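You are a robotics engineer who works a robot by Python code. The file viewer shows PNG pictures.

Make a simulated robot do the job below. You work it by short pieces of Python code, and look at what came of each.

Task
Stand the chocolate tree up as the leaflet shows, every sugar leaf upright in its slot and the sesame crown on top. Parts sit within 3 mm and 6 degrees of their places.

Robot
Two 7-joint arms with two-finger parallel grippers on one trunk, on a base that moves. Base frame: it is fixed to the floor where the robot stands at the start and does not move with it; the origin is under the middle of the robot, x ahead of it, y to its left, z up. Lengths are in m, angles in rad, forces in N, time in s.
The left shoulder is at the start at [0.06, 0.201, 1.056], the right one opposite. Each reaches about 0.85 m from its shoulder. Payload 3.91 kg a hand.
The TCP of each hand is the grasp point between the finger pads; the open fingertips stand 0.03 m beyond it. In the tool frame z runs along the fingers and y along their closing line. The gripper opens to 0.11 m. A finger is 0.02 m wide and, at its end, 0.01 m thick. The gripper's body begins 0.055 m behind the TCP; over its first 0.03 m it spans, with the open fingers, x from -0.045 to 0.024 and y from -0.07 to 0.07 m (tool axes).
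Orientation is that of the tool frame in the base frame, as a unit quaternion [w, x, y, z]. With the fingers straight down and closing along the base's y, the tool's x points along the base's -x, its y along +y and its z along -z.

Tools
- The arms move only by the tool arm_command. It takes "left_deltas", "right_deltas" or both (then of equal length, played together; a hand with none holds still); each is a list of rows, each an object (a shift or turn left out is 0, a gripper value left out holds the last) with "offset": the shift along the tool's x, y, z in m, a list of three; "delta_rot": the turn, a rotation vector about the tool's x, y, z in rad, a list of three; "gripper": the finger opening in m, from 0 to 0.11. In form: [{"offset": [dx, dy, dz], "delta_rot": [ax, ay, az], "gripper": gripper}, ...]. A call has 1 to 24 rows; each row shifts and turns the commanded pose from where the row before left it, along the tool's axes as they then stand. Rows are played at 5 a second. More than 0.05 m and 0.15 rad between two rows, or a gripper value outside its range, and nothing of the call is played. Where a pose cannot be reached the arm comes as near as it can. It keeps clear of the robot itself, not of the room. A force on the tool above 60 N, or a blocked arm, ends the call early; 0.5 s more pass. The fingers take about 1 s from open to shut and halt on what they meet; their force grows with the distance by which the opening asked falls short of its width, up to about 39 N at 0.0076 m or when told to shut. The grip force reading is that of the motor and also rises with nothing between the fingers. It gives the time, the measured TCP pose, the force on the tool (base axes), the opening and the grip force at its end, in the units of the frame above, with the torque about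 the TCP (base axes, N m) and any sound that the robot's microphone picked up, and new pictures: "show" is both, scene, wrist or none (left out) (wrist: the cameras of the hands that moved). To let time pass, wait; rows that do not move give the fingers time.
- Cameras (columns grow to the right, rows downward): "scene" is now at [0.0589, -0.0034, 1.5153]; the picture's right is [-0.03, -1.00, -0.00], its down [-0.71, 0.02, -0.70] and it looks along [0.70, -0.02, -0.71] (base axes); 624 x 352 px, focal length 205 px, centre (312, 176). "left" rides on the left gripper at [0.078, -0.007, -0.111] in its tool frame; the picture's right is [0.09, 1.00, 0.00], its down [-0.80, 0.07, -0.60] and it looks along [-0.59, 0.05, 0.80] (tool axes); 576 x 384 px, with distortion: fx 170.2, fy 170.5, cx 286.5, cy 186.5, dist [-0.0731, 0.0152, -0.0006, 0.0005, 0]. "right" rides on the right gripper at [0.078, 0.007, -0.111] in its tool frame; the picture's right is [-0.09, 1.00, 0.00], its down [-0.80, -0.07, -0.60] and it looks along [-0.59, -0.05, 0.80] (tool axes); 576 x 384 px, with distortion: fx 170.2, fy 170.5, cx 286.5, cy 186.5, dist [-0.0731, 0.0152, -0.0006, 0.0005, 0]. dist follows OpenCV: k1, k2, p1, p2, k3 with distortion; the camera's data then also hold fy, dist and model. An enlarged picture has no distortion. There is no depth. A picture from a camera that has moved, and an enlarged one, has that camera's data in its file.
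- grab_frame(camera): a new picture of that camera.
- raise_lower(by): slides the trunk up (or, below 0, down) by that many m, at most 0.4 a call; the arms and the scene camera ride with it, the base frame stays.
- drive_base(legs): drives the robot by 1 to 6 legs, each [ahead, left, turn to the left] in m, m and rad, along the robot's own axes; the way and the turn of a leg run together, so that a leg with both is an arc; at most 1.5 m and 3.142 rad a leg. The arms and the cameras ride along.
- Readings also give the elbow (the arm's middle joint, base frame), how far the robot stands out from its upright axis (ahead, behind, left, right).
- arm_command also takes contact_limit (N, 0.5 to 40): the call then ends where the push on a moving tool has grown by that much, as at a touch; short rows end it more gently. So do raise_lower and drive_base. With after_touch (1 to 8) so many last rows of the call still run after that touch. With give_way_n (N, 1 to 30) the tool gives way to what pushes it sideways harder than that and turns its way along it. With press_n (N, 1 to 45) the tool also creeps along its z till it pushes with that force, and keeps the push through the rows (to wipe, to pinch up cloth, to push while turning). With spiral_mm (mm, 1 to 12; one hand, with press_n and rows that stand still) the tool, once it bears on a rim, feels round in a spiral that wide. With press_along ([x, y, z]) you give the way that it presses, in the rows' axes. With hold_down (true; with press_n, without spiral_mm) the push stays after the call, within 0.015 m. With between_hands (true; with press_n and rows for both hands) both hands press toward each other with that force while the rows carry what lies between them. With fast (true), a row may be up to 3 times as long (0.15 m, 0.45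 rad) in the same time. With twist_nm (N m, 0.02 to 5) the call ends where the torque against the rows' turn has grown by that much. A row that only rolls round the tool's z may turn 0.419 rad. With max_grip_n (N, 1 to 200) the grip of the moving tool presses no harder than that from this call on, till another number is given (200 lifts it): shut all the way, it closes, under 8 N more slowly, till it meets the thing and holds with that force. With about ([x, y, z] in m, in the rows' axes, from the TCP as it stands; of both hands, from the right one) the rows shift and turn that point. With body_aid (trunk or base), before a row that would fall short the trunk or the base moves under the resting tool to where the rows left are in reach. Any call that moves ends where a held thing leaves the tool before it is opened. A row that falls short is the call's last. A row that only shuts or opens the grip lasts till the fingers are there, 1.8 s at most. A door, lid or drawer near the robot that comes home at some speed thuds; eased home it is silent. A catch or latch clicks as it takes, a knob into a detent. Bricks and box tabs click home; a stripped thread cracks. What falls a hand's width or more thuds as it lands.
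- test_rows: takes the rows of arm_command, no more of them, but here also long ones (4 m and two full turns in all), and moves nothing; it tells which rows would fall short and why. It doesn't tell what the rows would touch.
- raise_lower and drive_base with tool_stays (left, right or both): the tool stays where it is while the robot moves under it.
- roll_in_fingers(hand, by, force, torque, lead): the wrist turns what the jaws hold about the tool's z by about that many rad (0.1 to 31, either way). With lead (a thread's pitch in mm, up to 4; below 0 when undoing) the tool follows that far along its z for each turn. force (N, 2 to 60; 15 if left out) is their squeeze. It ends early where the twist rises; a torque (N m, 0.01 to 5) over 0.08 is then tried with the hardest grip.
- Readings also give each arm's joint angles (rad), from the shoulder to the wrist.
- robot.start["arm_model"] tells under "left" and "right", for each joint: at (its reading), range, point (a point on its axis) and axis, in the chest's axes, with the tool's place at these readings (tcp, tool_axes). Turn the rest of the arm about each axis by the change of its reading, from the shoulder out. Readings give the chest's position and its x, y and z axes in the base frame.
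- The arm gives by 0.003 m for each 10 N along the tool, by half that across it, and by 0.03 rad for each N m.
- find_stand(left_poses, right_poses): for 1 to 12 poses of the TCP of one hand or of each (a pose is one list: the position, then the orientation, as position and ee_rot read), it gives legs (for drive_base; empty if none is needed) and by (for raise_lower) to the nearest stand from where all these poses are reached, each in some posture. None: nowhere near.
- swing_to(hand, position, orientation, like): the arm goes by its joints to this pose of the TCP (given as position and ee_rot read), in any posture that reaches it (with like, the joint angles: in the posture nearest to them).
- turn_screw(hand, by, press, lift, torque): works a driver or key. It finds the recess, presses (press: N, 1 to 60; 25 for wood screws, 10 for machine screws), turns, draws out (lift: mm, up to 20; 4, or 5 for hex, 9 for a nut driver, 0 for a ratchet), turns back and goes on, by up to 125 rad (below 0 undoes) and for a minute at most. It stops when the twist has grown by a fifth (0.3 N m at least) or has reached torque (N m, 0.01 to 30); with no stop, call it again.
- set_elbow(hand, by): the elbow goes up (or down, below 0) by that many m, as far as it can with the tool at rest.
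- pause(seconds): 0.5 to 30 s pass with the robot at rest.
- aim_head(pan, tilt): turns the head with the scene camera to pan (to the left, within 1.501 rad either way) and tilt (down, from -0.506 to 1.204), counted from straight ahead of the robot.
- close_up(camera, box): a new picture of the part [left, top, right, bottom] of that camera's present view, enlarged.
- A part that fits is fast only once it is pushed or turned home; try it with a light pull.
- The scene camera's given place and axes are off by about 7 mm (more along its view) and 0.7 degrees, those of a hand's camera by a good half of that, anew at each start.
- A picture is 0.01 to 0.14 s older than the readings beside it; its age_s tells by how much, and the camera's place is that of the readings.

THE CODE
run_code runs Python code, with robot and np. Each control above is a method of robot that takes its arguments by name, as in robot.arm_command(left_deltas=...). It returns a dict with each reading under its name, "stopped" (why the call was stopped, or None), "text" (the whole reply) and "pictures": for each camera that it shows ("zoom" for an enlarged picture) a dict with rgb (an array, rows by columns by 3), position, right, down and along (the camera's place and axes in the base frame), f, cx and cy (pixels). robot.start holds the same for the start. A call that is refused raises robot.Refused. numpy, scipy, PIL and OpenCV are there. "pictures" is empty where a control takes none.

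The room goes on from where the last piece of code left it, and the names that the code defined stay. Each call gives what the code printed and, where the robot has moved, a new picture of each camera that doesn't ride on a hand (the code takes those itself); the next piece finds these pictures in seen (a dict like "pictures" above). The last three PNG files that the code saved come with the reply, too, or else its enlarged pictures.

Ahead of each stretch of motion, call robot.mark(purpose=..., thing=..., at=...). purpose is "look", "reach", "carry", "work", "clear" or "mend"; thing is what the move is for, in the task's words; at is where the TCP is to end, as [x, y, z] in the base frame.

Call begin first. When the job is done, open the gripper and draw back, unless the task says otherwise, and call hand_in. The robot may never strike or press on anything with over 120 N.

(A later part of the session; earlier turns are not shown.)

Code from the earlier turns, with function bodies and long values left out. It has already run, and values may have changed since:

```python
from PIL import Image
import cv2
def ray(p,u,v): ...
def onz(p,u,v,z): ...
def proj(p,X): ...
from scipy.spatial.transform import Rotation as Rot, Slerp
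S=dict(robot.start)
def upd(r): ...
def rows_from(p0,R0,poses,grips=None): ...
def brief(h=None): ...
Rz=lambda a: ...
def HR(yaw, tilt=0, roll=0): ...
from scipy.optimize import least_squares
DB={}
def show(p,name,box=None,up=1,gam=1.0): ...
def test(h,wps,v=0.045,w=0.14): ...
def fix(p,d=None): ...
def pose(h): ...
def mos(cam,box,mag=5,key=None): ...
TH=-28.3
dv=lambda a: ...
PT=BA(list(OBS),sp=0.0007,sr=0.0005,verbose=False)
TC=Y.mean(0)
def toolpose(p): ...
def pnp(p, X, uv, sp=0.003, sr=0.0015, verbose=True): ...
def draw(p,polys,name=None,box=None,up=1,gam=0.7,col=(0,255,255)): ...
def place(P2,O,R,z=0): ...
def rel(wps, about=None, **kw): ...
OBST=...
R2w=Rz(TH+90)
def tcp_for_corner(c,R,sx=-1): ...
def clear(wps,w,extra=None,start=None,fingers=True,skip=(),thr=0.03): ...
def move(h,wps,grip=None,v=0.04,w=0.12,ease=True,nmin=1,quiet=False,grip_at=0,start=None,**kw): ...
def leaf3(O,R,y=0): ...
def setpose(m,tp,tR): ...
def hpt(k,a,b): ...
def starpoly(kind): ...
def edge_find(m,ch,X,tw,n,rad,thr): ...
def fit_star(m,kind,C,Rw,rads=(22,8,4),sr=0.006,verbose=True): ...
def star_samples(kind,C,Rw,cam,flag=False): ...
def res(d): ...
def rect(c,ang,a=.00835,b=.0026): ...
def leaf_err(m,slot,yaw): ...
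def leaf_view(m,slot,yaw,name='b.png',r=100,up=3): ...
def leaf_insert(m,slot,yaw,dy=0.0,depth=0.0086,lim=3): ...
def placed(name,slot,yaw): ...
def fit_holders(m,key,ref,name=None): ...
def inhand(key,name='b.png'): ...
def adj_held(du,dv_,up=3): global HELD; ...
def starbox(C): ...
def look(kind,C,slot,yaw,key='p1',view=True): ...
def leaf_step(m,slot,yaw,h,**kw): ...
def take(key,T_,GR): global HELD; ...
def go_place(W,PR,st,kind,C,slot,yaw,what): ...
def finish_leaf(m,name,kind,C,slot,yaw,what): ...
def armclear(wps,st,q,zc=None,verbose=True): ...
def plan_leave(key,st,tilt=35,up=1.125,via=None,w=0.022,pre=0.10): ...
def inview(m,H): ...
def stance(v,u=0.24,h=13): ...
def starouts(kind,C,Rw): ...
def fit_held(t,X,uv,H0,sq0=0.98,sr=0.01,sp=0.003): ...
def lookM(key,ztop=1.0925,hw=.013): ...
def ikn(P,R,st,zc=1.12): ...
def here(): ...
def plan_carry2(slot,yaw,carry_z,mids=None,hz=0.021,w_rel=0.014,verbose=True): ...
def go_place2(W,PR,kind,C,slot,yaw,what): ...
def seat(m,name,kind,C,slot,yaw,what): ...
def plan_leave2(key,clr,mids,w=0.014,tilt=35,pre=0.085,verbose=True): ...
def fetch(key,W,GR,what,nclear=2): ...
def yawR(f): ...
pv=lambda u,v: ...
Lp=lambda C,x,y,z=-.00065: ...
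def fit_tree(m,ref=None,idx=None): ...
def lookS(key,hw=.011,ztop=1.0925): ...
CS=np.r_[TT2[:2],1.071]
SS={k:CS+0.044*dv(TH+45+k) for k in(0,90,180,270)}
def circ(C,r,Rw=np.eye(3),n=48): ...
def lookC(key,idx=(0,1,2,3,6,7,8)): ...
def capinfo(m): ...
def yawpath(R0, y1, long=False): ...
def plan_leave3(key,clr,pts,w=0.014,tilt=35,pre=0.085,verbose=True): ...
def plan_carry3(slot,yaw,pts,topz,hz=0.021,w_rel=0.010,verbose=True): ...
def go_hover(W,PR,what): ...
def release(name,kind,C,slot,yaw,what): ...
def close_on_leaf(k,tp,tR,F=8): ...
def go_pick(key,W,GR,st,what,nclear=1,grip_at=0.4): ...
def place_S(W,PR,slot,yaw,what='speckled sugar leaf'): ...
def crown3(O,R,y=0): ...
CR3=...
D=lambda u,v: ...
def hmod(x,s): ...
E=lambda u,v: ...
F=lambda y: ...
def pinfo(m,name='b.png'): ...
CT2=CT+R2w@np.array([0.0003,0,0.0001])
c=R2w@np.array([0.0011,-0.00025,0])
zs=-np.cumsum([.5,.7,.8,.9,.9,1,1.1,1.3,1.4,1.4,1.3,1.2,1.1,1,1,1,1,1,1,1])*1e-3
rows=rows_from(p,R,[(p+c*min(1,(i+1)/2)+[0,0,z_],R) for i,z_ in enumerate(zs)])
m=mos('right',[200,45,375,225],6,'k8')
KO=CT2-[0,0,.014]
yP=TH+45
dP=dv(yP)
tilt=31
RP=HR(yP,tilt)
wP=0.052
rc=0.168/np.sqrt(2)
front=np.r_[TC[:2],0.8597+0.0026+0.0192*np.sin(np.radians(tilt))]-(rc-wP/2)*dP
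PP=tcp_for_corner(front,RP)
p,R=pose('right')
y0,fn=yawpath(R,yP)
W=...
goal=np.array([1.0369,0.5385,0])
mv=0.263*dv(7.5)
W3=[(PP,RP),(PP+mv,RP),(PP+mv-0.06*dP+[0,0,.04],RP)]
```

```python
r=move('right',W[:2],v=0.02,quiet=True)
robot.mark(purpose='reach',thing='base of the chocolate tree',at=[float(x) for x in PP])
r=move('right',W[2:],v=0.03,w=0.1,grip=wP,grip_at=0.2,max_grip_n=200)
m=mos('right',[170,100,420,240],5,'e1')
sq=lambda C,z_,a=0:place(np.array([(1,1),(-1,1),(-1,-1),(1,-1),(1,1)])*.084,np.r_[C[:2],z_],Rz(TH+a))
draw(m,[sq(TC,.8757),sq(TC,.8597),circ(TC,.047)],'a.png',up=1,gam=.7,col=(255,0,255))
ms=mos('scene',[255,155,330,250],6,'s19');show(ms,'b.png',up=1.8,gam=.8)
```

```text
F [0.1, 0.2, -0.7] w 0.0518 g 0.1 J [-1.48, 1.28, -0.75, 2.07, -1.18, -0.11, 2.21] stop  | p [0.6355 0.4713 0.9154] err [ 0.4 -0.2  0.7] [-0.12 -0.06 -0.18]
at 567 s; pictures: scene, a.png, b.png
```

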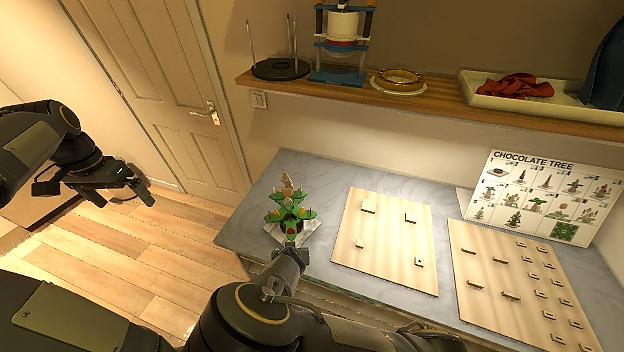

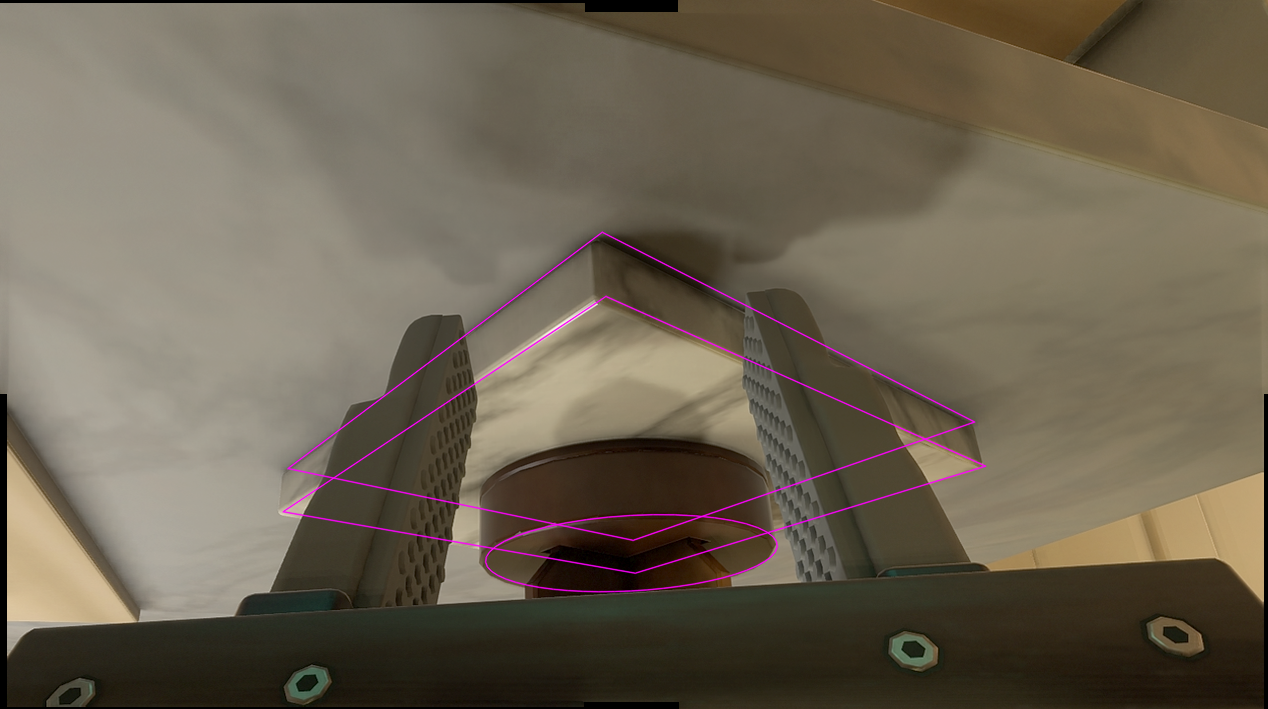

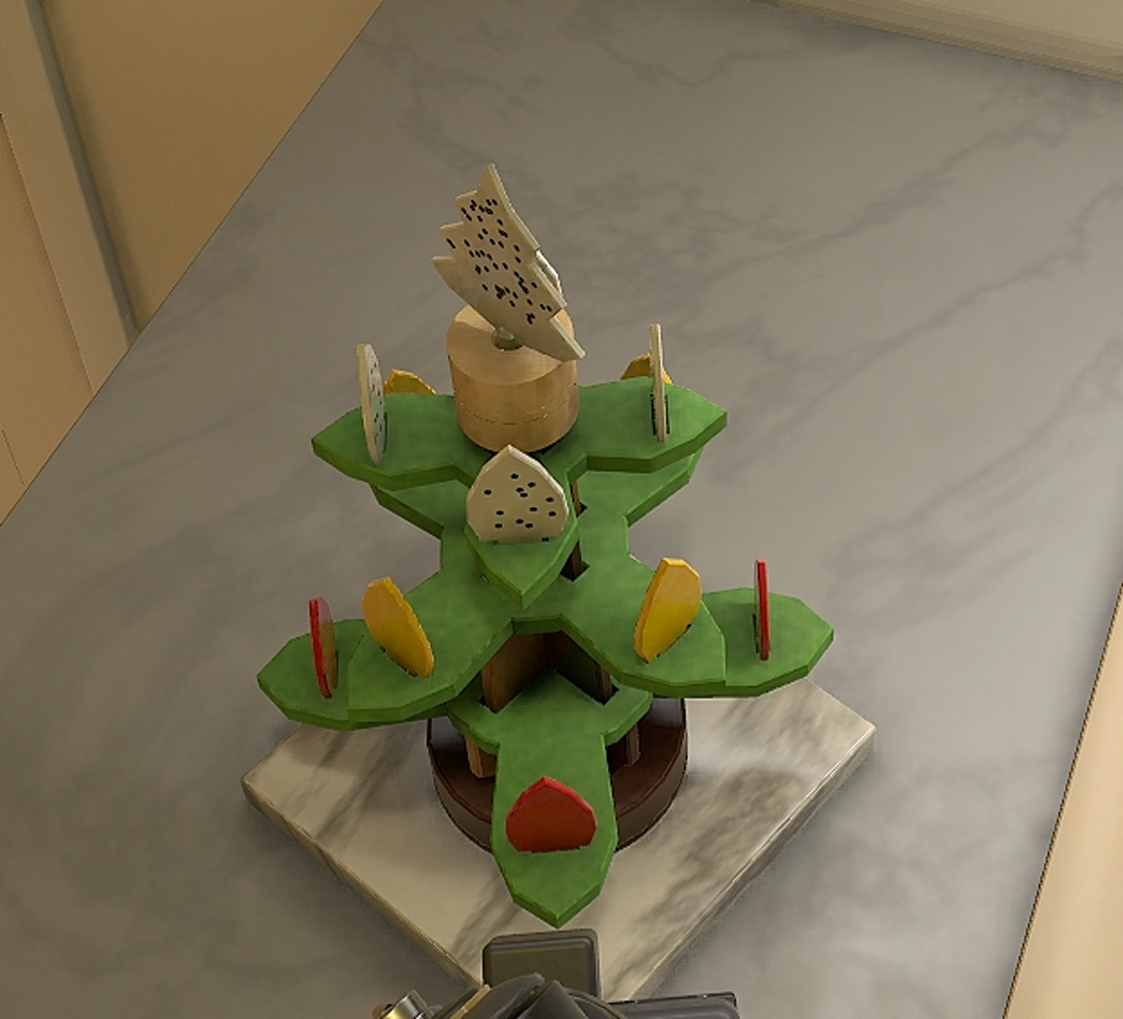

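```python
m=DB['e1'];fix(m)
cn=lambda a,z_:np.r_[TC[:2],z_]+0.1186*dv(yP+a)
X=[cn(180,.875),cn(-90,.875),cn(90,.875)];uv=[(595,296),(279,513),(981,465)]
pnp(m,X,uv,sp=.003,sr=.002);tp,tR=toolpose(m)
print('tool',tp,'vs plan',(Rz(yP).T@(tp-W[-1][0])*1e3).round(2),np.degrees(Rz(yP).T@Rot.from_matrix(tR@RP.T).as_rotvec()).round(2))
for uv_,X_ in zip([(593,238),(283,470),(974,423)],X):
    o,d=ray(m,*uv_);l=np.linalg.lstsq(d[:2,None],(X_-o)[:2],rcond=None)[0][0];print('bottom z',(o+l*d)[2].round(4))
a=draw(m,[sq(TC,.875),sq(TC,.8597),circ(TC,.047)],None,box=[440,200,800,620],up=1.9,gam=.6,col=(255,0,255));b=draw(m,[],None,box=[440,200,800,620],up=1.9,gam=.6)
Image.fromarray(np.hstack([b,a])).save('a.png')
```

```text
pnp mm [-0.05  2.4  -0.74] deg [ 0.05  0.05 -0.18] res [ 0.7  0.2 -0.7 -0.7 -0.3  0.2]
tool [0.63554461 0.47342177 0.9145479 ] vs plan [ 0.91  1.65 -0.15] [-0.07  0.01 -0.36]
bottom z 0.8606
bottom z 0.8594
bottom z 0.86
at 567 s; pictures: a.png
```

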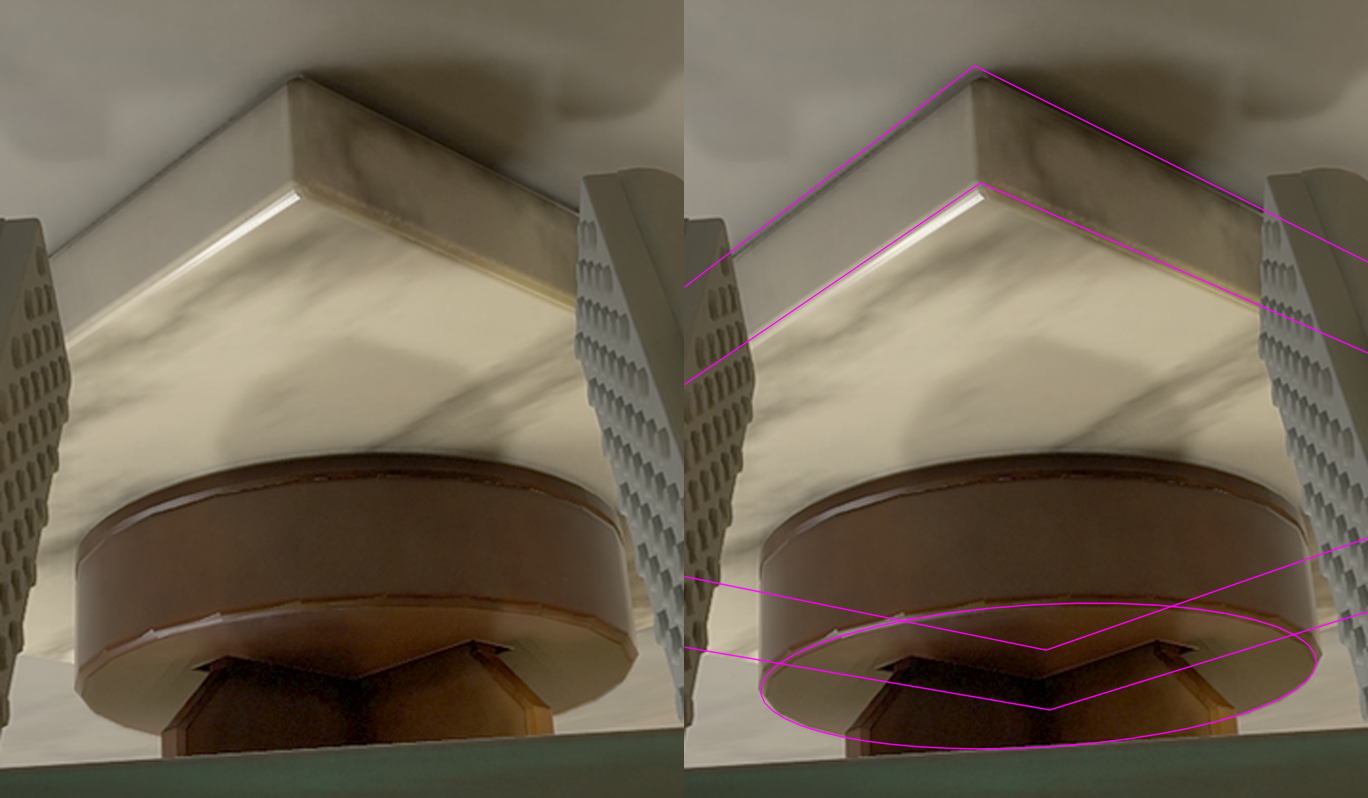

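```python
r=move('right',[(PP-0.012*dP+[0,0,.002],RP),(PP-0.007*dP,RP),(PP+0.002*dP,RP)],start=(tp,tR),v=0.004,contact_limit=5)
m=mos('right',[170,100,420,240],5,'e2')
a=draw(m,[sq(TC,.875),sq(TC,.8597),circ(TC,.047)],'a.png',up=1,gam=.6,col=(255,0,255));print(toolpose(m)[0]-PP)
```

```text
F [-1.3, 0.7, -0.6] w 0.0519 g 0.4 J [-1.45, 1.39, -0.79, 2.01, -1.11, -0.19, 2.16] stop stopped in row 11 (right hand): the forc | p [0.655  0.4774 0.8937] err [-3.2 -1.1  1. ] [-0.14  0.01  0.41]
[-0.00124732 -0.00053326  0.00099889]
at 570 s; pictures: scene, a.png
```

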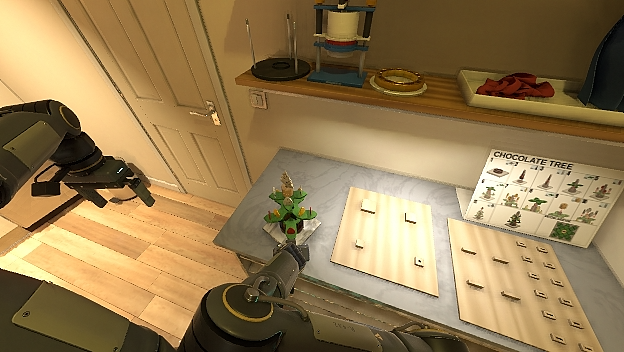

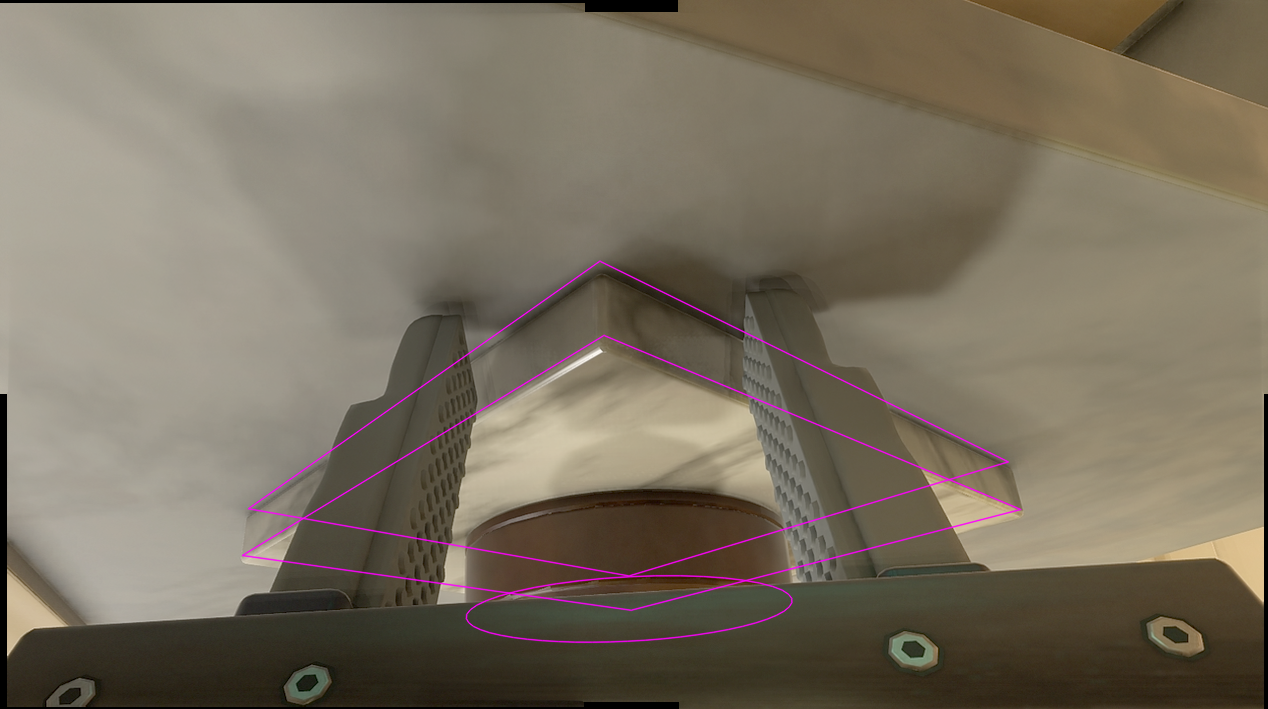

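```python
robot.mark(purpose='work',thing='base of the chocolate tree',at=[float(x) for x in PP+mv])
p0,R0=pose('right')
r=rel([0.06*dv(7.5)+[0,0,.0004]],v=0.005,contact_limit=35);brief('right')
m=mos('right',[170,100,420,240],5,'e3');d_=toolpose(m)[0]-PP;d_[2]=0
draw(m,[sq(TC+d_,.875),sq(TC+d_,.8597),circ(TC+d_,.047)],'a.png',up=1,gam=.6,col=(255,0,255))
ms=mos('scene',[255,145,335,245],6,'s20');show(ms,'b.png',up=1.5,gam=.8)
```

```text
F [-5.7, -1.8, 0.7] w 0.0522 g 2.0 J [-1.23, 1.33, -0.74, 1.87, -1.32, -0.11, 2.18] stop  | p [0.7117 0.4835 0.8944] err [-2.8 -1.7  0.3] [-0.02  0.3   0.16]
right p [0.7129, 0.4843, 0.8944] q [0.261, -0.145, 0.954, 0.039] F [-5.7, -1.8, 0.7] M [0.05, 0.15, 0.07] w 0.0522 g 2.0 J [-1.225, 1.33, -0.74, 1.869, -1.319, -0.112, 2.178] el [0.4368, 0.4288, 1.3247]
t 573.5 stopped None base [0.2845, 0.3321, 0.225] chest [0.2838, 0.3305, 1.146]
at 574 s; pictures: scene, a.png, b.png
```

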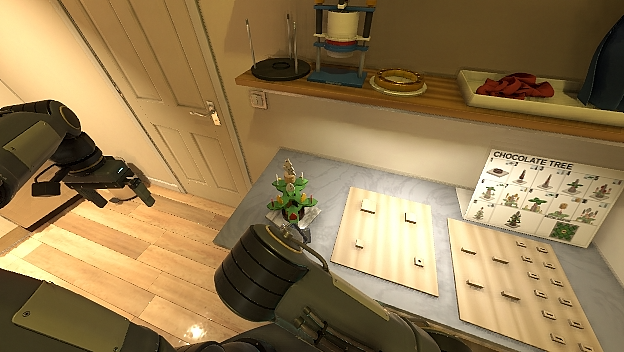

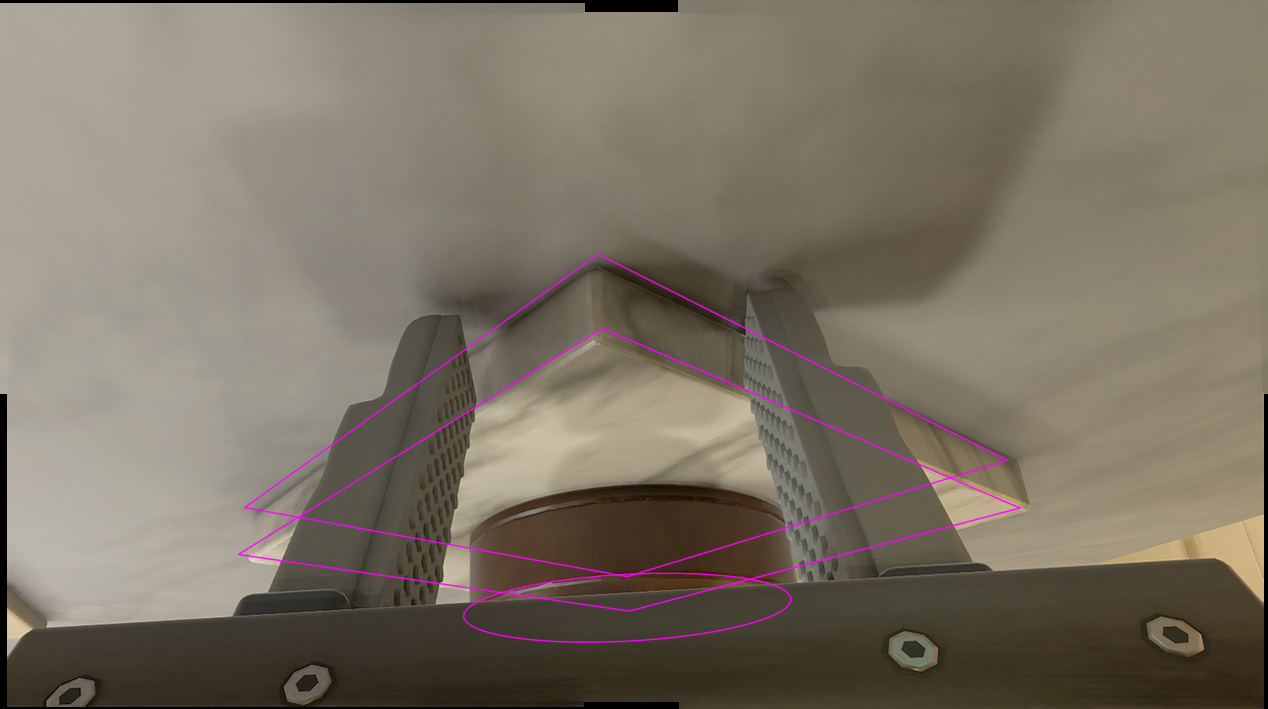

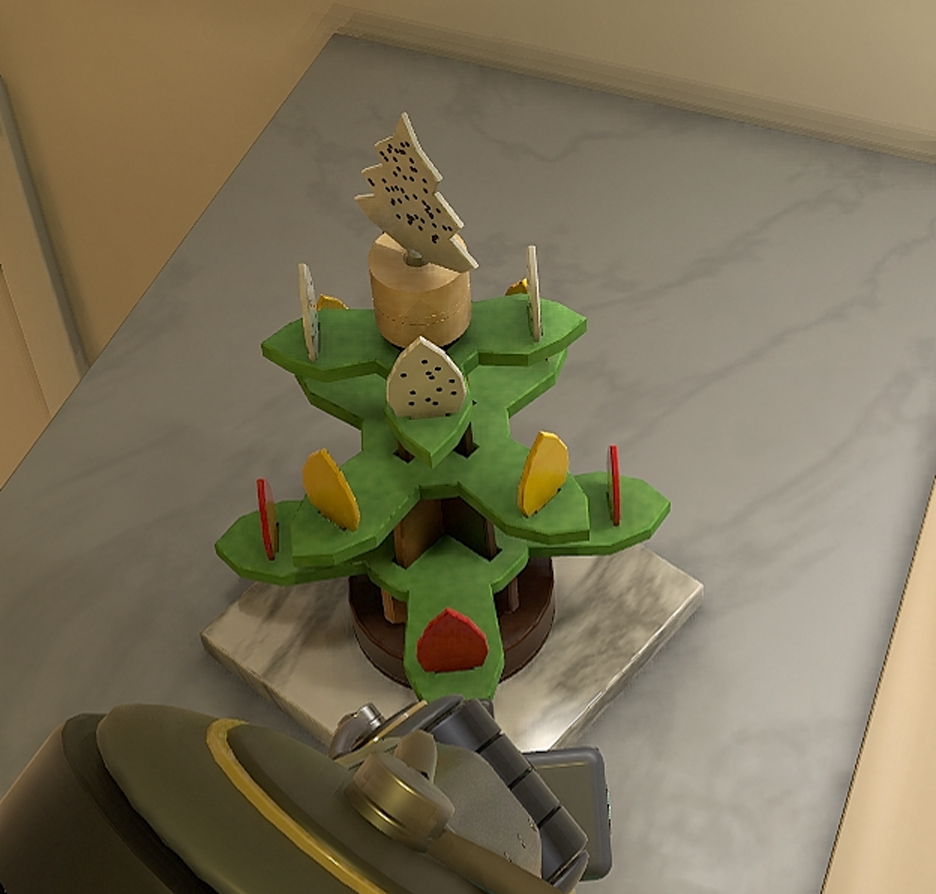

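```python
r=rel([0.10*dv(9)],v=0.005,contact_limit=30);brief('right')
m=mos('right',[170,100,420,240],5,'e4');d_=toolpose(m)[0]-PP;d_[2]=0
draw(m,[sq(TC+d_,.875),sq(TC+d_,.8597),circ(TC+d_,.047)],'a.png',up=1,gam=.6,col=(255,0,255))
ms=mos('scene',[250,125,340,235],6,'s21');show(ms,'b.png',up=1.4,gam=.8)
```

```text
F [-7.2, -1.7, 0.6] w 0.0524 g 1.9 J [-0.68, 1.19, -0.28, 1.57, -1.23, 0.28, 1.62] stop  | p [0.8108 0.4995 0.8939] err [ 0.3  0.4 -0.4] [-0.08  0.03 -0.1 ]
right p [0.8104, 0.4988, 0.8945] q [0.26, -0.145, 0.954, 0.039] F [-7.2, -1.7, 0.6] M [-0.03, 0.1, 0.02] w 0.0524 g 1.9 J [-0.677, 1.192, -0.283, 1.566, -1.23, 0.284, 1.616] el [0.5949, 0.3401, 1.3312]
t 578.4 stopped None base [0.2845, 0.3321, 0.225] chest [0.2844, 0.3299, 1.1462]
at 579 s; pictures: scene, a.png, b.png
```

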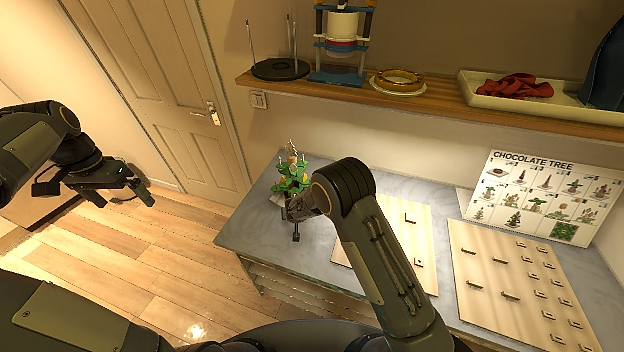

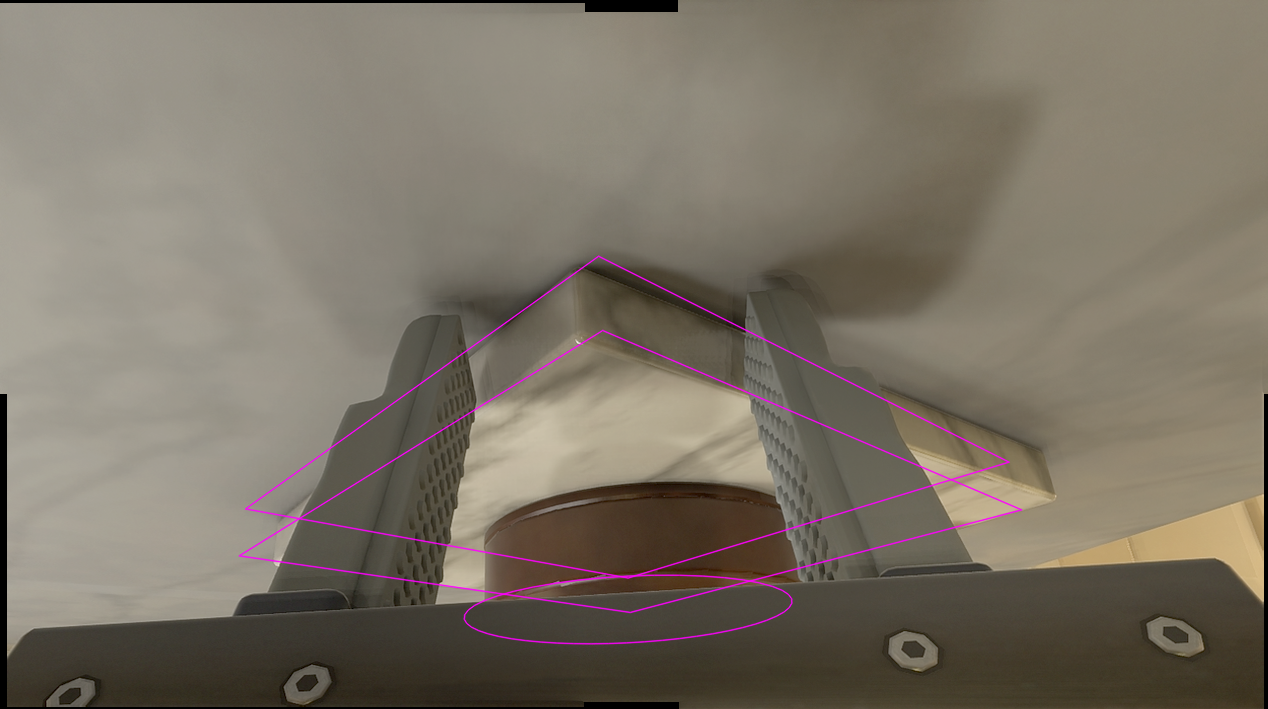

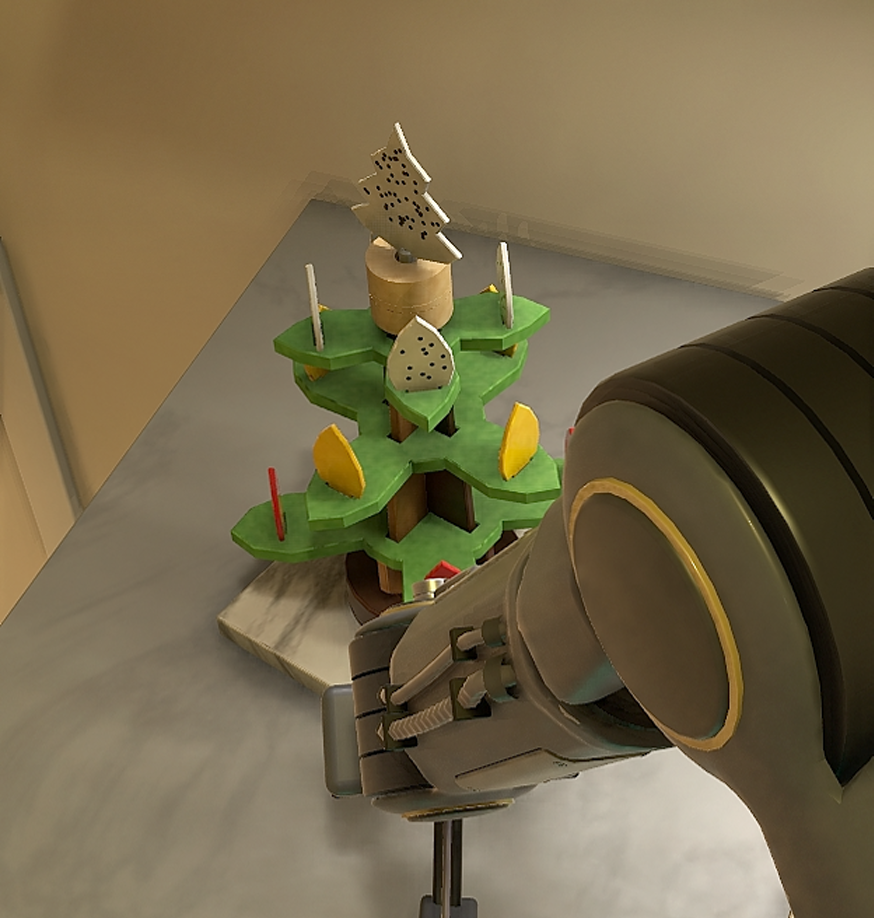

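```python
def slabpose(m,uv):
    P=[onz(m,u,v,0) for u,v in uv];best=None
    def res(x):
        return np.r_[np.concatenate([proj(m,np.r_[x[:2],x[3]]+0.1186*dv(x[2]+a))-q_ for a,q_ in zip((180,-90,90),uv)]),(x[3]-.875)/.003]
    s=least_squares(res,[.92,.54,yP,.875],x_scale=[1e-3,1e-3,1,1e-3]);print('centre',s.x[:2].round(4),'turned %.1f'%(s.x[2]-yP),'z',s.x[3].round(4),'res',s.fun.round(1),'off by mm',((s.x[:2]-goal[:2])*1e3).round(0));return s.x
x=slabpose(DB['e3'],[(597,337),(249,558),(1030,507)]);x=slabpose(DB['e4'],[(579,338),(275,563),(1056,497)])
```

```text
centre [0.8232 0.519 ] turned 1.4 z 0.8759 res [-0.  -1.3  0.6  1.5 -0.6  0.7  0.3] off by mm [-214.  -20.]
centre [0.9211 0.5392] turned 5.0 z 0.8752 res [-0.1 -1.2  0.7  0.9 -0.4  1.1  0.1] off by mm [-116.    1.]
at 579 s; pictures: none, as the robot has not moved
```

```python
r=rel([0.113*dv(4)],v=0.005,contact_limit=25);brief('right')
m=mos('right',[170,100,420,240],5,'e5');d_=toolpose(m)[0]-PP;d_[2]=0
draw(m,[],'a.png',up=1,gam=.6)
```

```text
F [-6.5, -0.7, 0.2] w 0.0523 g 2.6 J [-0.35, 1.31, 0.0, 1.11, -1.03, 0.52, 1.05] stop  | p [0.925  0.5061 0.8946] err [ 1.5 -1.3  0.7] [-0.18  0.05  0.06]
right p [0.9251, 0.5077, 0.8945] q [0.261, -0.144, 0.954, 0.038] F [-6.5, -0.7, 0.2] M [-0.02, 0.17, 0.08] w 0.0523 g 2.6 J [-0.351, 1.307, 0.003, 1.11, -1.035, 0.515, 1.051] el [0.6685, 0.2884, 1.2677]
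t 583.7 stopped None base [0.2845, 0.3321, 0.225] chest [0.2851, 0.3314, 1.1457]
at 584 s; pictures: scene, a.png
```

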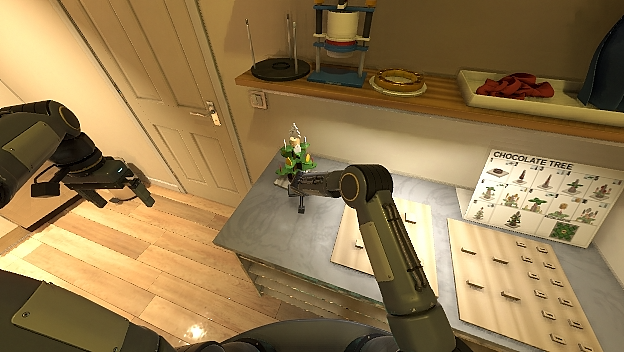

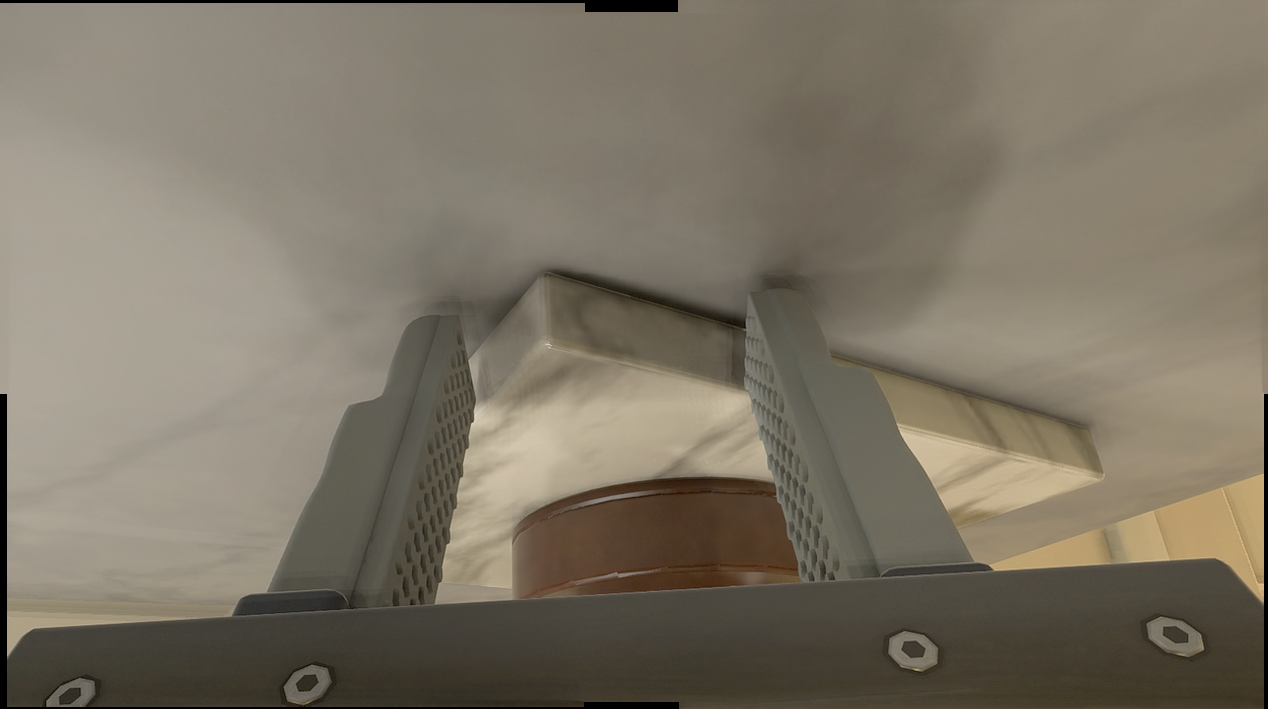

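```python
m=DB['e5']
def res(x): return np.r_[np.concatenate([proj(m,np.r_[x[:2],x[3]]+0.1186*dv(x[2]+a))-q_ for a,q_ in zip((180,90),[(548,344),(1104,475)])]),(x[3]-.8755)/.001]
s=least_squares(res,[1.03,.55,yP+10,.875],x_scale=[1e-3,1e-3,1,1e-3]);print(s.x.round(4),'turned',s.x[2]-yP,'off mm',(s.x[:2]-goal[:2])*1e3)
TCn=np.r_[s.x[:2],TC[2]];dTH=s.x[2]-yP
for k in list(OBST):
    if k in('plate1','plate2','slab','disc','starL','starM','starS','capT','crownT') or k[:3] in('red','yel','spk'): OBST[k]=(OBST[k]-TC)@Rz(dTH).T+TCn
p,R=pose('right');Rf=HR(42,60)
W=[(p-0.035*dP+[0,0,.008],R),(p-0.085*dP+[0,-.015,.05],R),(np.array([0.835,0.375,1.06]),Rf)]
o=clear(W,0.06);test('right',W);q=armclear([(p,R)]+W,here(),np.array(S['right_joint angles']))
if all(v[0]>0.015 for k,v in o.items() if k not in('slab','table')):
    robot.mark(purpose='clear',thing='chocolate tree',at=[float(x) for x in W[-1][0]])
    r=move('right',W,v=0.022,w=0.09,grip=0.09,grip_at=0.45)
    mf=mos('right',[200,60,380,235],6,'f1');Image.fromarray(draw(mf,[],None,gam=.7)[::-1,::-1].copy()).save('a.png')
    ms=mos('scene',[262,112,332,205],6,'s22');show(ms,'b.png',up=1.8,gam=.85)
```

```text
[ 1.0349  0.556  29.4857  0.8739] turned 12.785684805405893 off mm [-1.98170212 17.46376686]
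23 {'slab': (0.0059, 0, [-0.01, 0.03, 0.03]), 'table': (-0.0025, 0)}
every row is in reach
   [-0.42  1.22 -0.08  1.29 -1.08  0.44  1.19] e 0.000 m 0.83 [(0.61, 1.3), (0.65, 1.23), (0.73, 1.08), (0.76, 1.02)]
   [-0.52  1.03 -0.16  1.57 -1.14  0.38  1.34] e 0.000 m 1.02 [(0.58, 1.36), (0.61, 1.28), (0.69, 1.12), (0.72, 1.06)]
   [-0.93  0.98 -1.1   2.06 -0.8  -0.89  0.84] e 0.000 m 0.59 [(0.47, 1.4), (0.53, 1.32), (0.67, 1.16), (0.71, 1.13)]
arm axis to shelf (np.float64(0.237), array([0.737, 0.384, 1.176]), array([0.908, 0.501, 0.899]))
F [-0.4, 0.4, 0.8] w 0.0896 g 0.1 J [0.41, 0.71, 0.65, 2.07, -2.87, 0.45, 2.08] stop  | p [0.837  0.3748 1.0577] err [ 2.  -0.2 -2.3] [ 0.35 -0.44 -0.29]
at 588 s; pictures: scene, a.png, b.png
```

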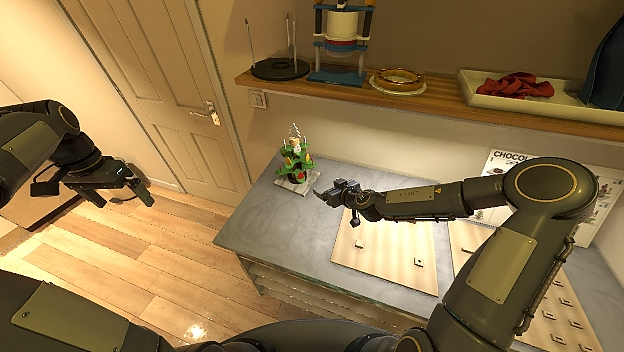

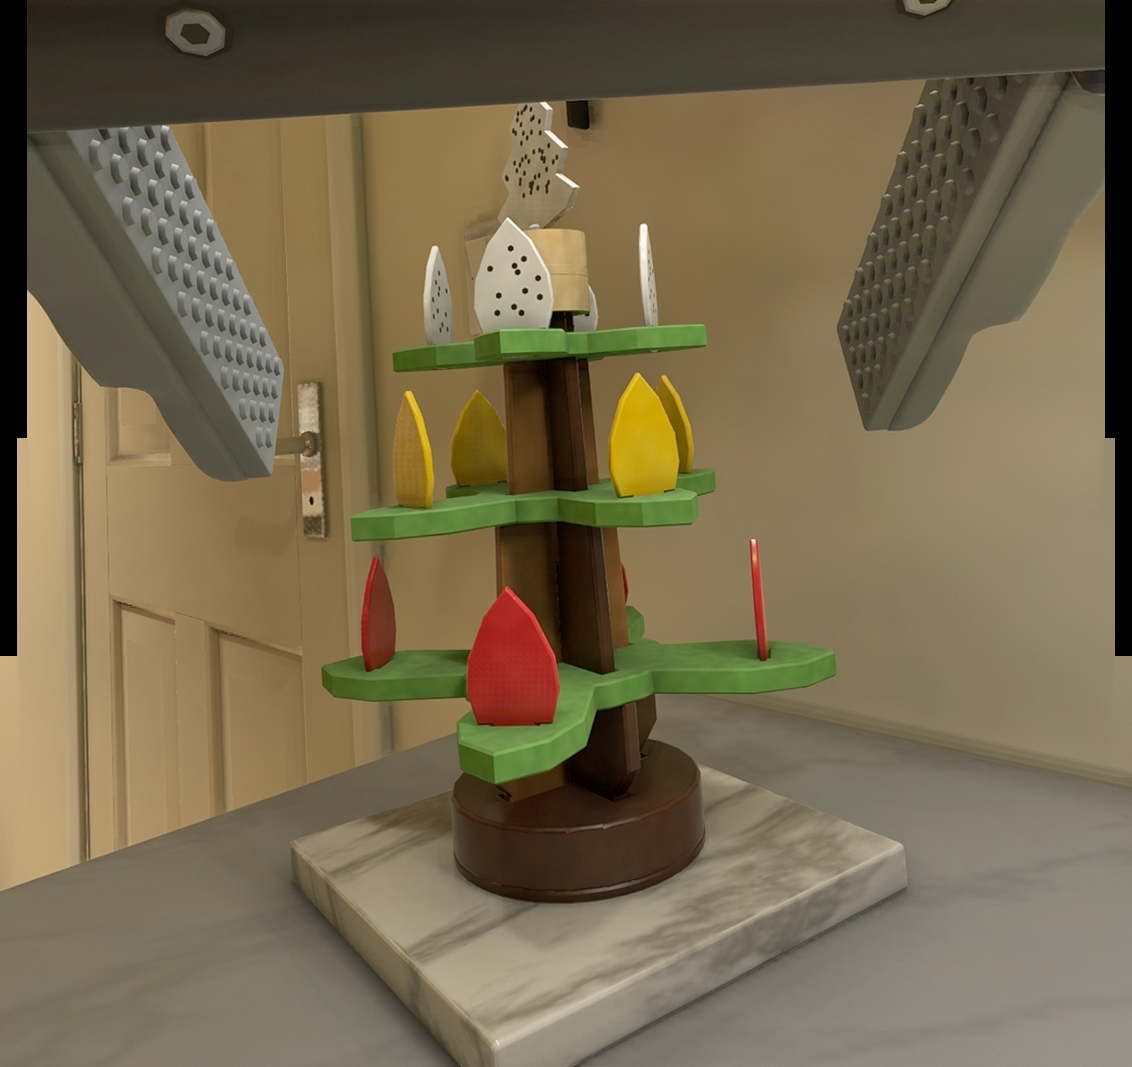

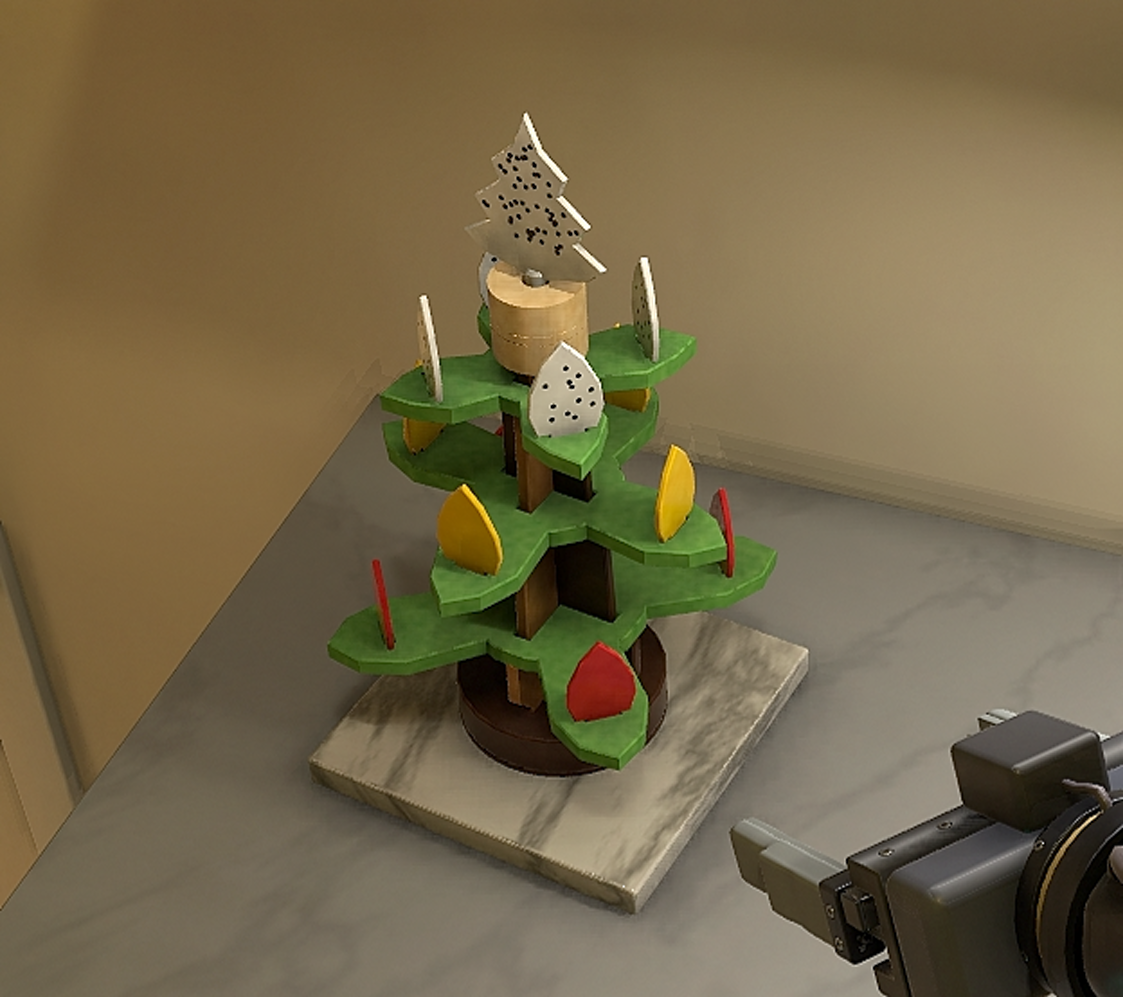

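```python
def treemodel(C,a):
    Q=Rz(a);T=lambda P:(np.array(P)-TC)@Q.T+C;Z=lambda z_:np.r_[TC[:2],z_];out=[sq(TC,.875),circ(TC,.047)]
    out+=starouts('L',Z(.945),R2w)+starouts('M',Z(1.010),R2w)+starouts('S',Z(1.0705),R2w)+[circ(Z(1.1115),.019),circ(Z(1.0795),.019),crown3(Z(1.0975),R2w)]
    for z_,r_,a0 in((.945,.076,45),(1.010,.060,0),(1.0705,.044,45)):
        for k in range(4): out.append(leaf3(Z(z_+.002)+r_*dv(TH+a0+90*k),Rz(TH+a0+90*k+90))[3:-3])
    return [T(P) for P in out]
def fit_slab(p,uv,angs):
    def res(x): return np.r_[np.concatenate([proj(p,np.r_[x[:2],x[3]]+0.1186*dv(yP+x[2]+a))-q_ for a,q_ in zip(angs,uv)]),(x[3]-.875)/.003]
    s=least_squares(res,[*TCn[:2],dTH,.875],x_scale=[1e-3,1e-3,1,1e-3]);print(s.x.round(4),s.fun.round(1));return np.r_[s.x[:2],TC[2]+s.x[3]-.875],s.x[2]
H_,W_=mf['rgb'].shape[:2];Cf,af=fit_slab(mf,[(W_-1-x_,H_-1-y_) for x_,y_ in[(290,846),(497,1049),(907,845)]],(90,180,-90))
im=draw(mf,treemodel(Cf,af),None,gam=.7,col=(255,0,255))[::-1,::-1];Image.fromarray(cv2.resize(np.ascontiguousarray(im[80:1067,260:930]),None,fx=1.35,fy=1.35,interpolation=cv2.INTER_CUBIC)).save('a.png')
Cs_,as_=fit_slab(ms,[((x_+.5)/1.8-.5,(y_+.5)/1.8-.5) for x_,y_ in[(309,762),(636,897),(809,649)]],(90,180,-90))
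draw(ms,treemodel(Cs_,as_),'b.png',box=[160,50,460,520],up=2.8,gam=.8,col=(255,0,255))
```

```text
[ 1.0327  0.5512 12.3181  0.8761] [ 0.2  2.5 -0.8 -1.1  0.9 -0.8  0.4]
[ 1.0301  0.5538 12.268   0.8775] [ 0.2  0.1  0.2 -0.8 -0.5  1.   0.8]
at 588 s; pictures: a.png, b.png
```

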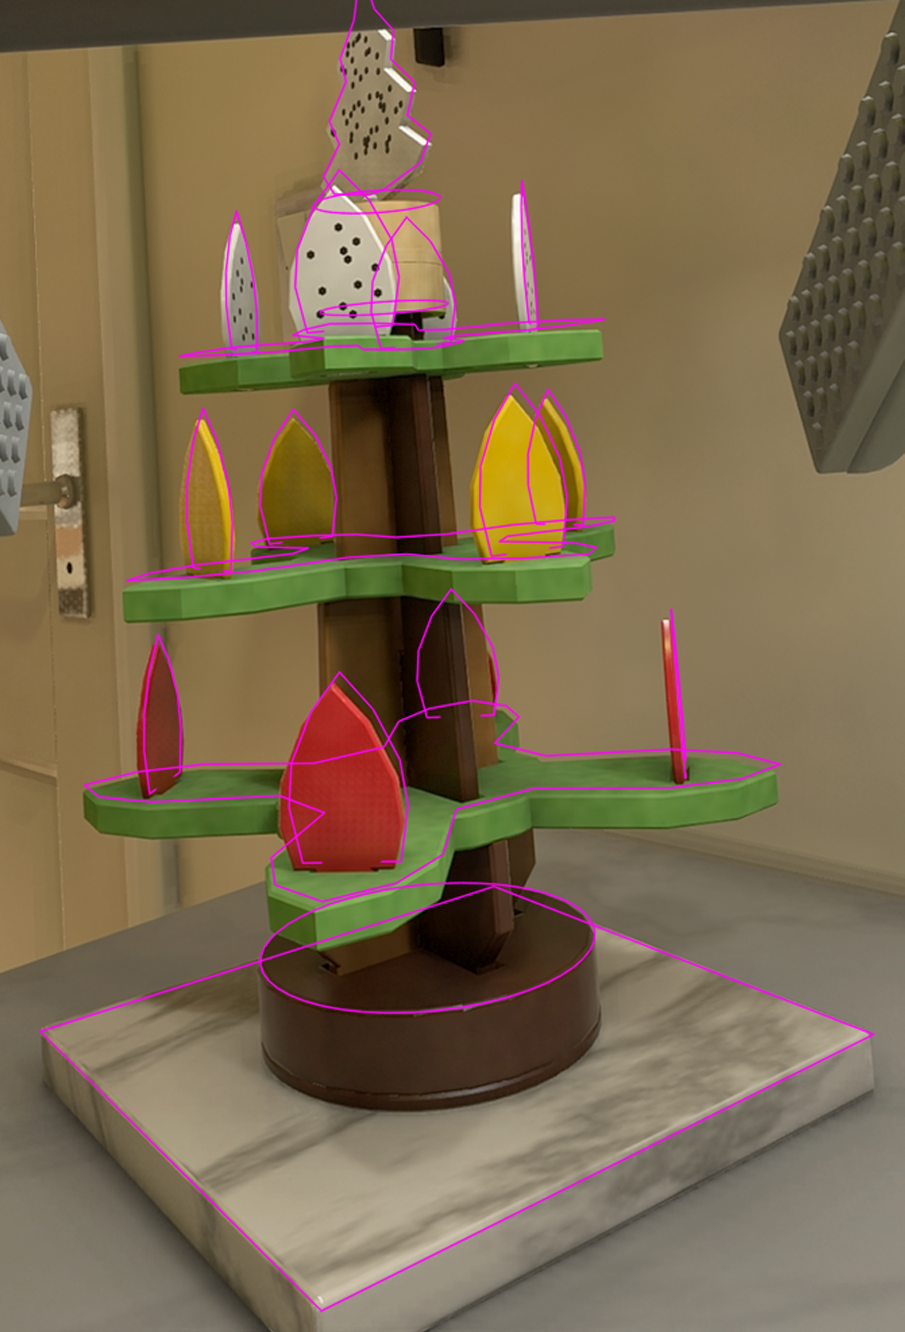

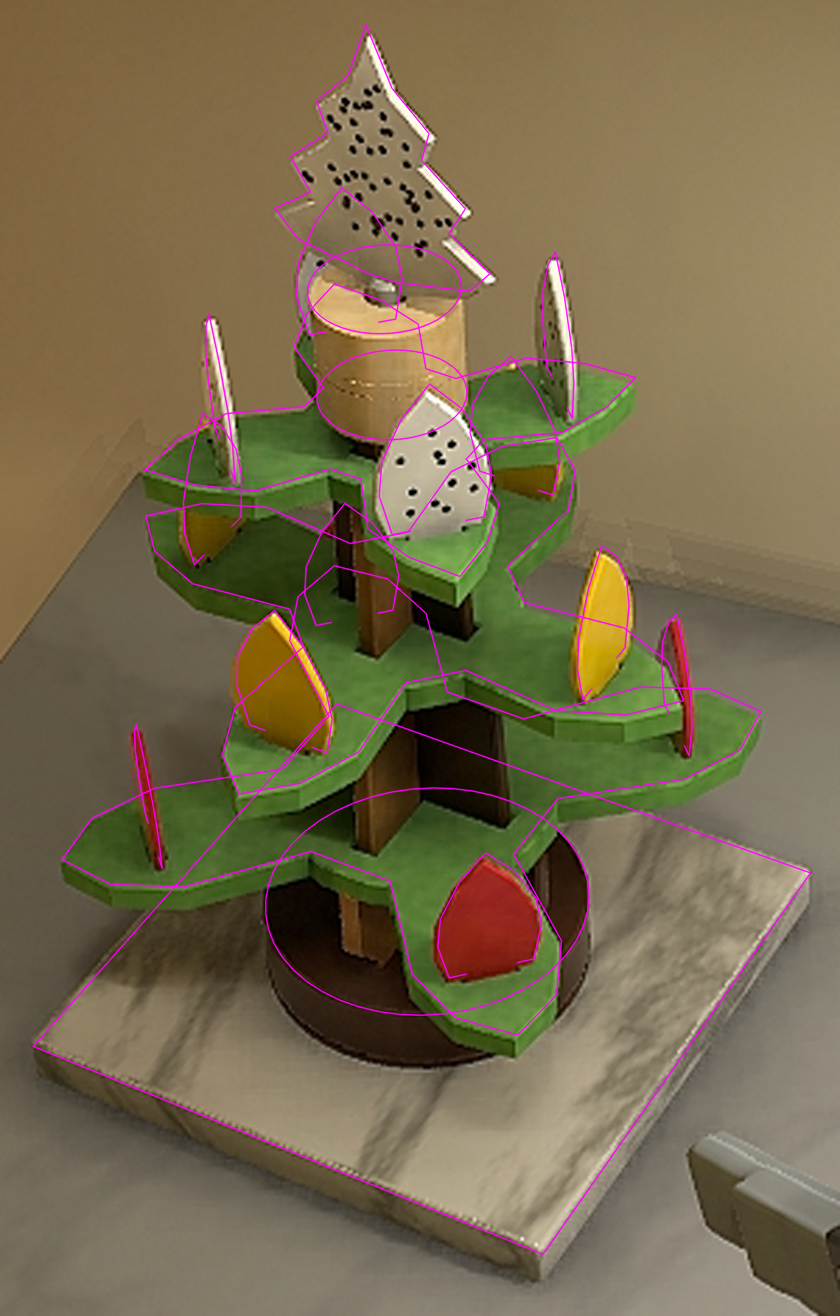

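Request:
hand_in()

```text
Handed in.
```

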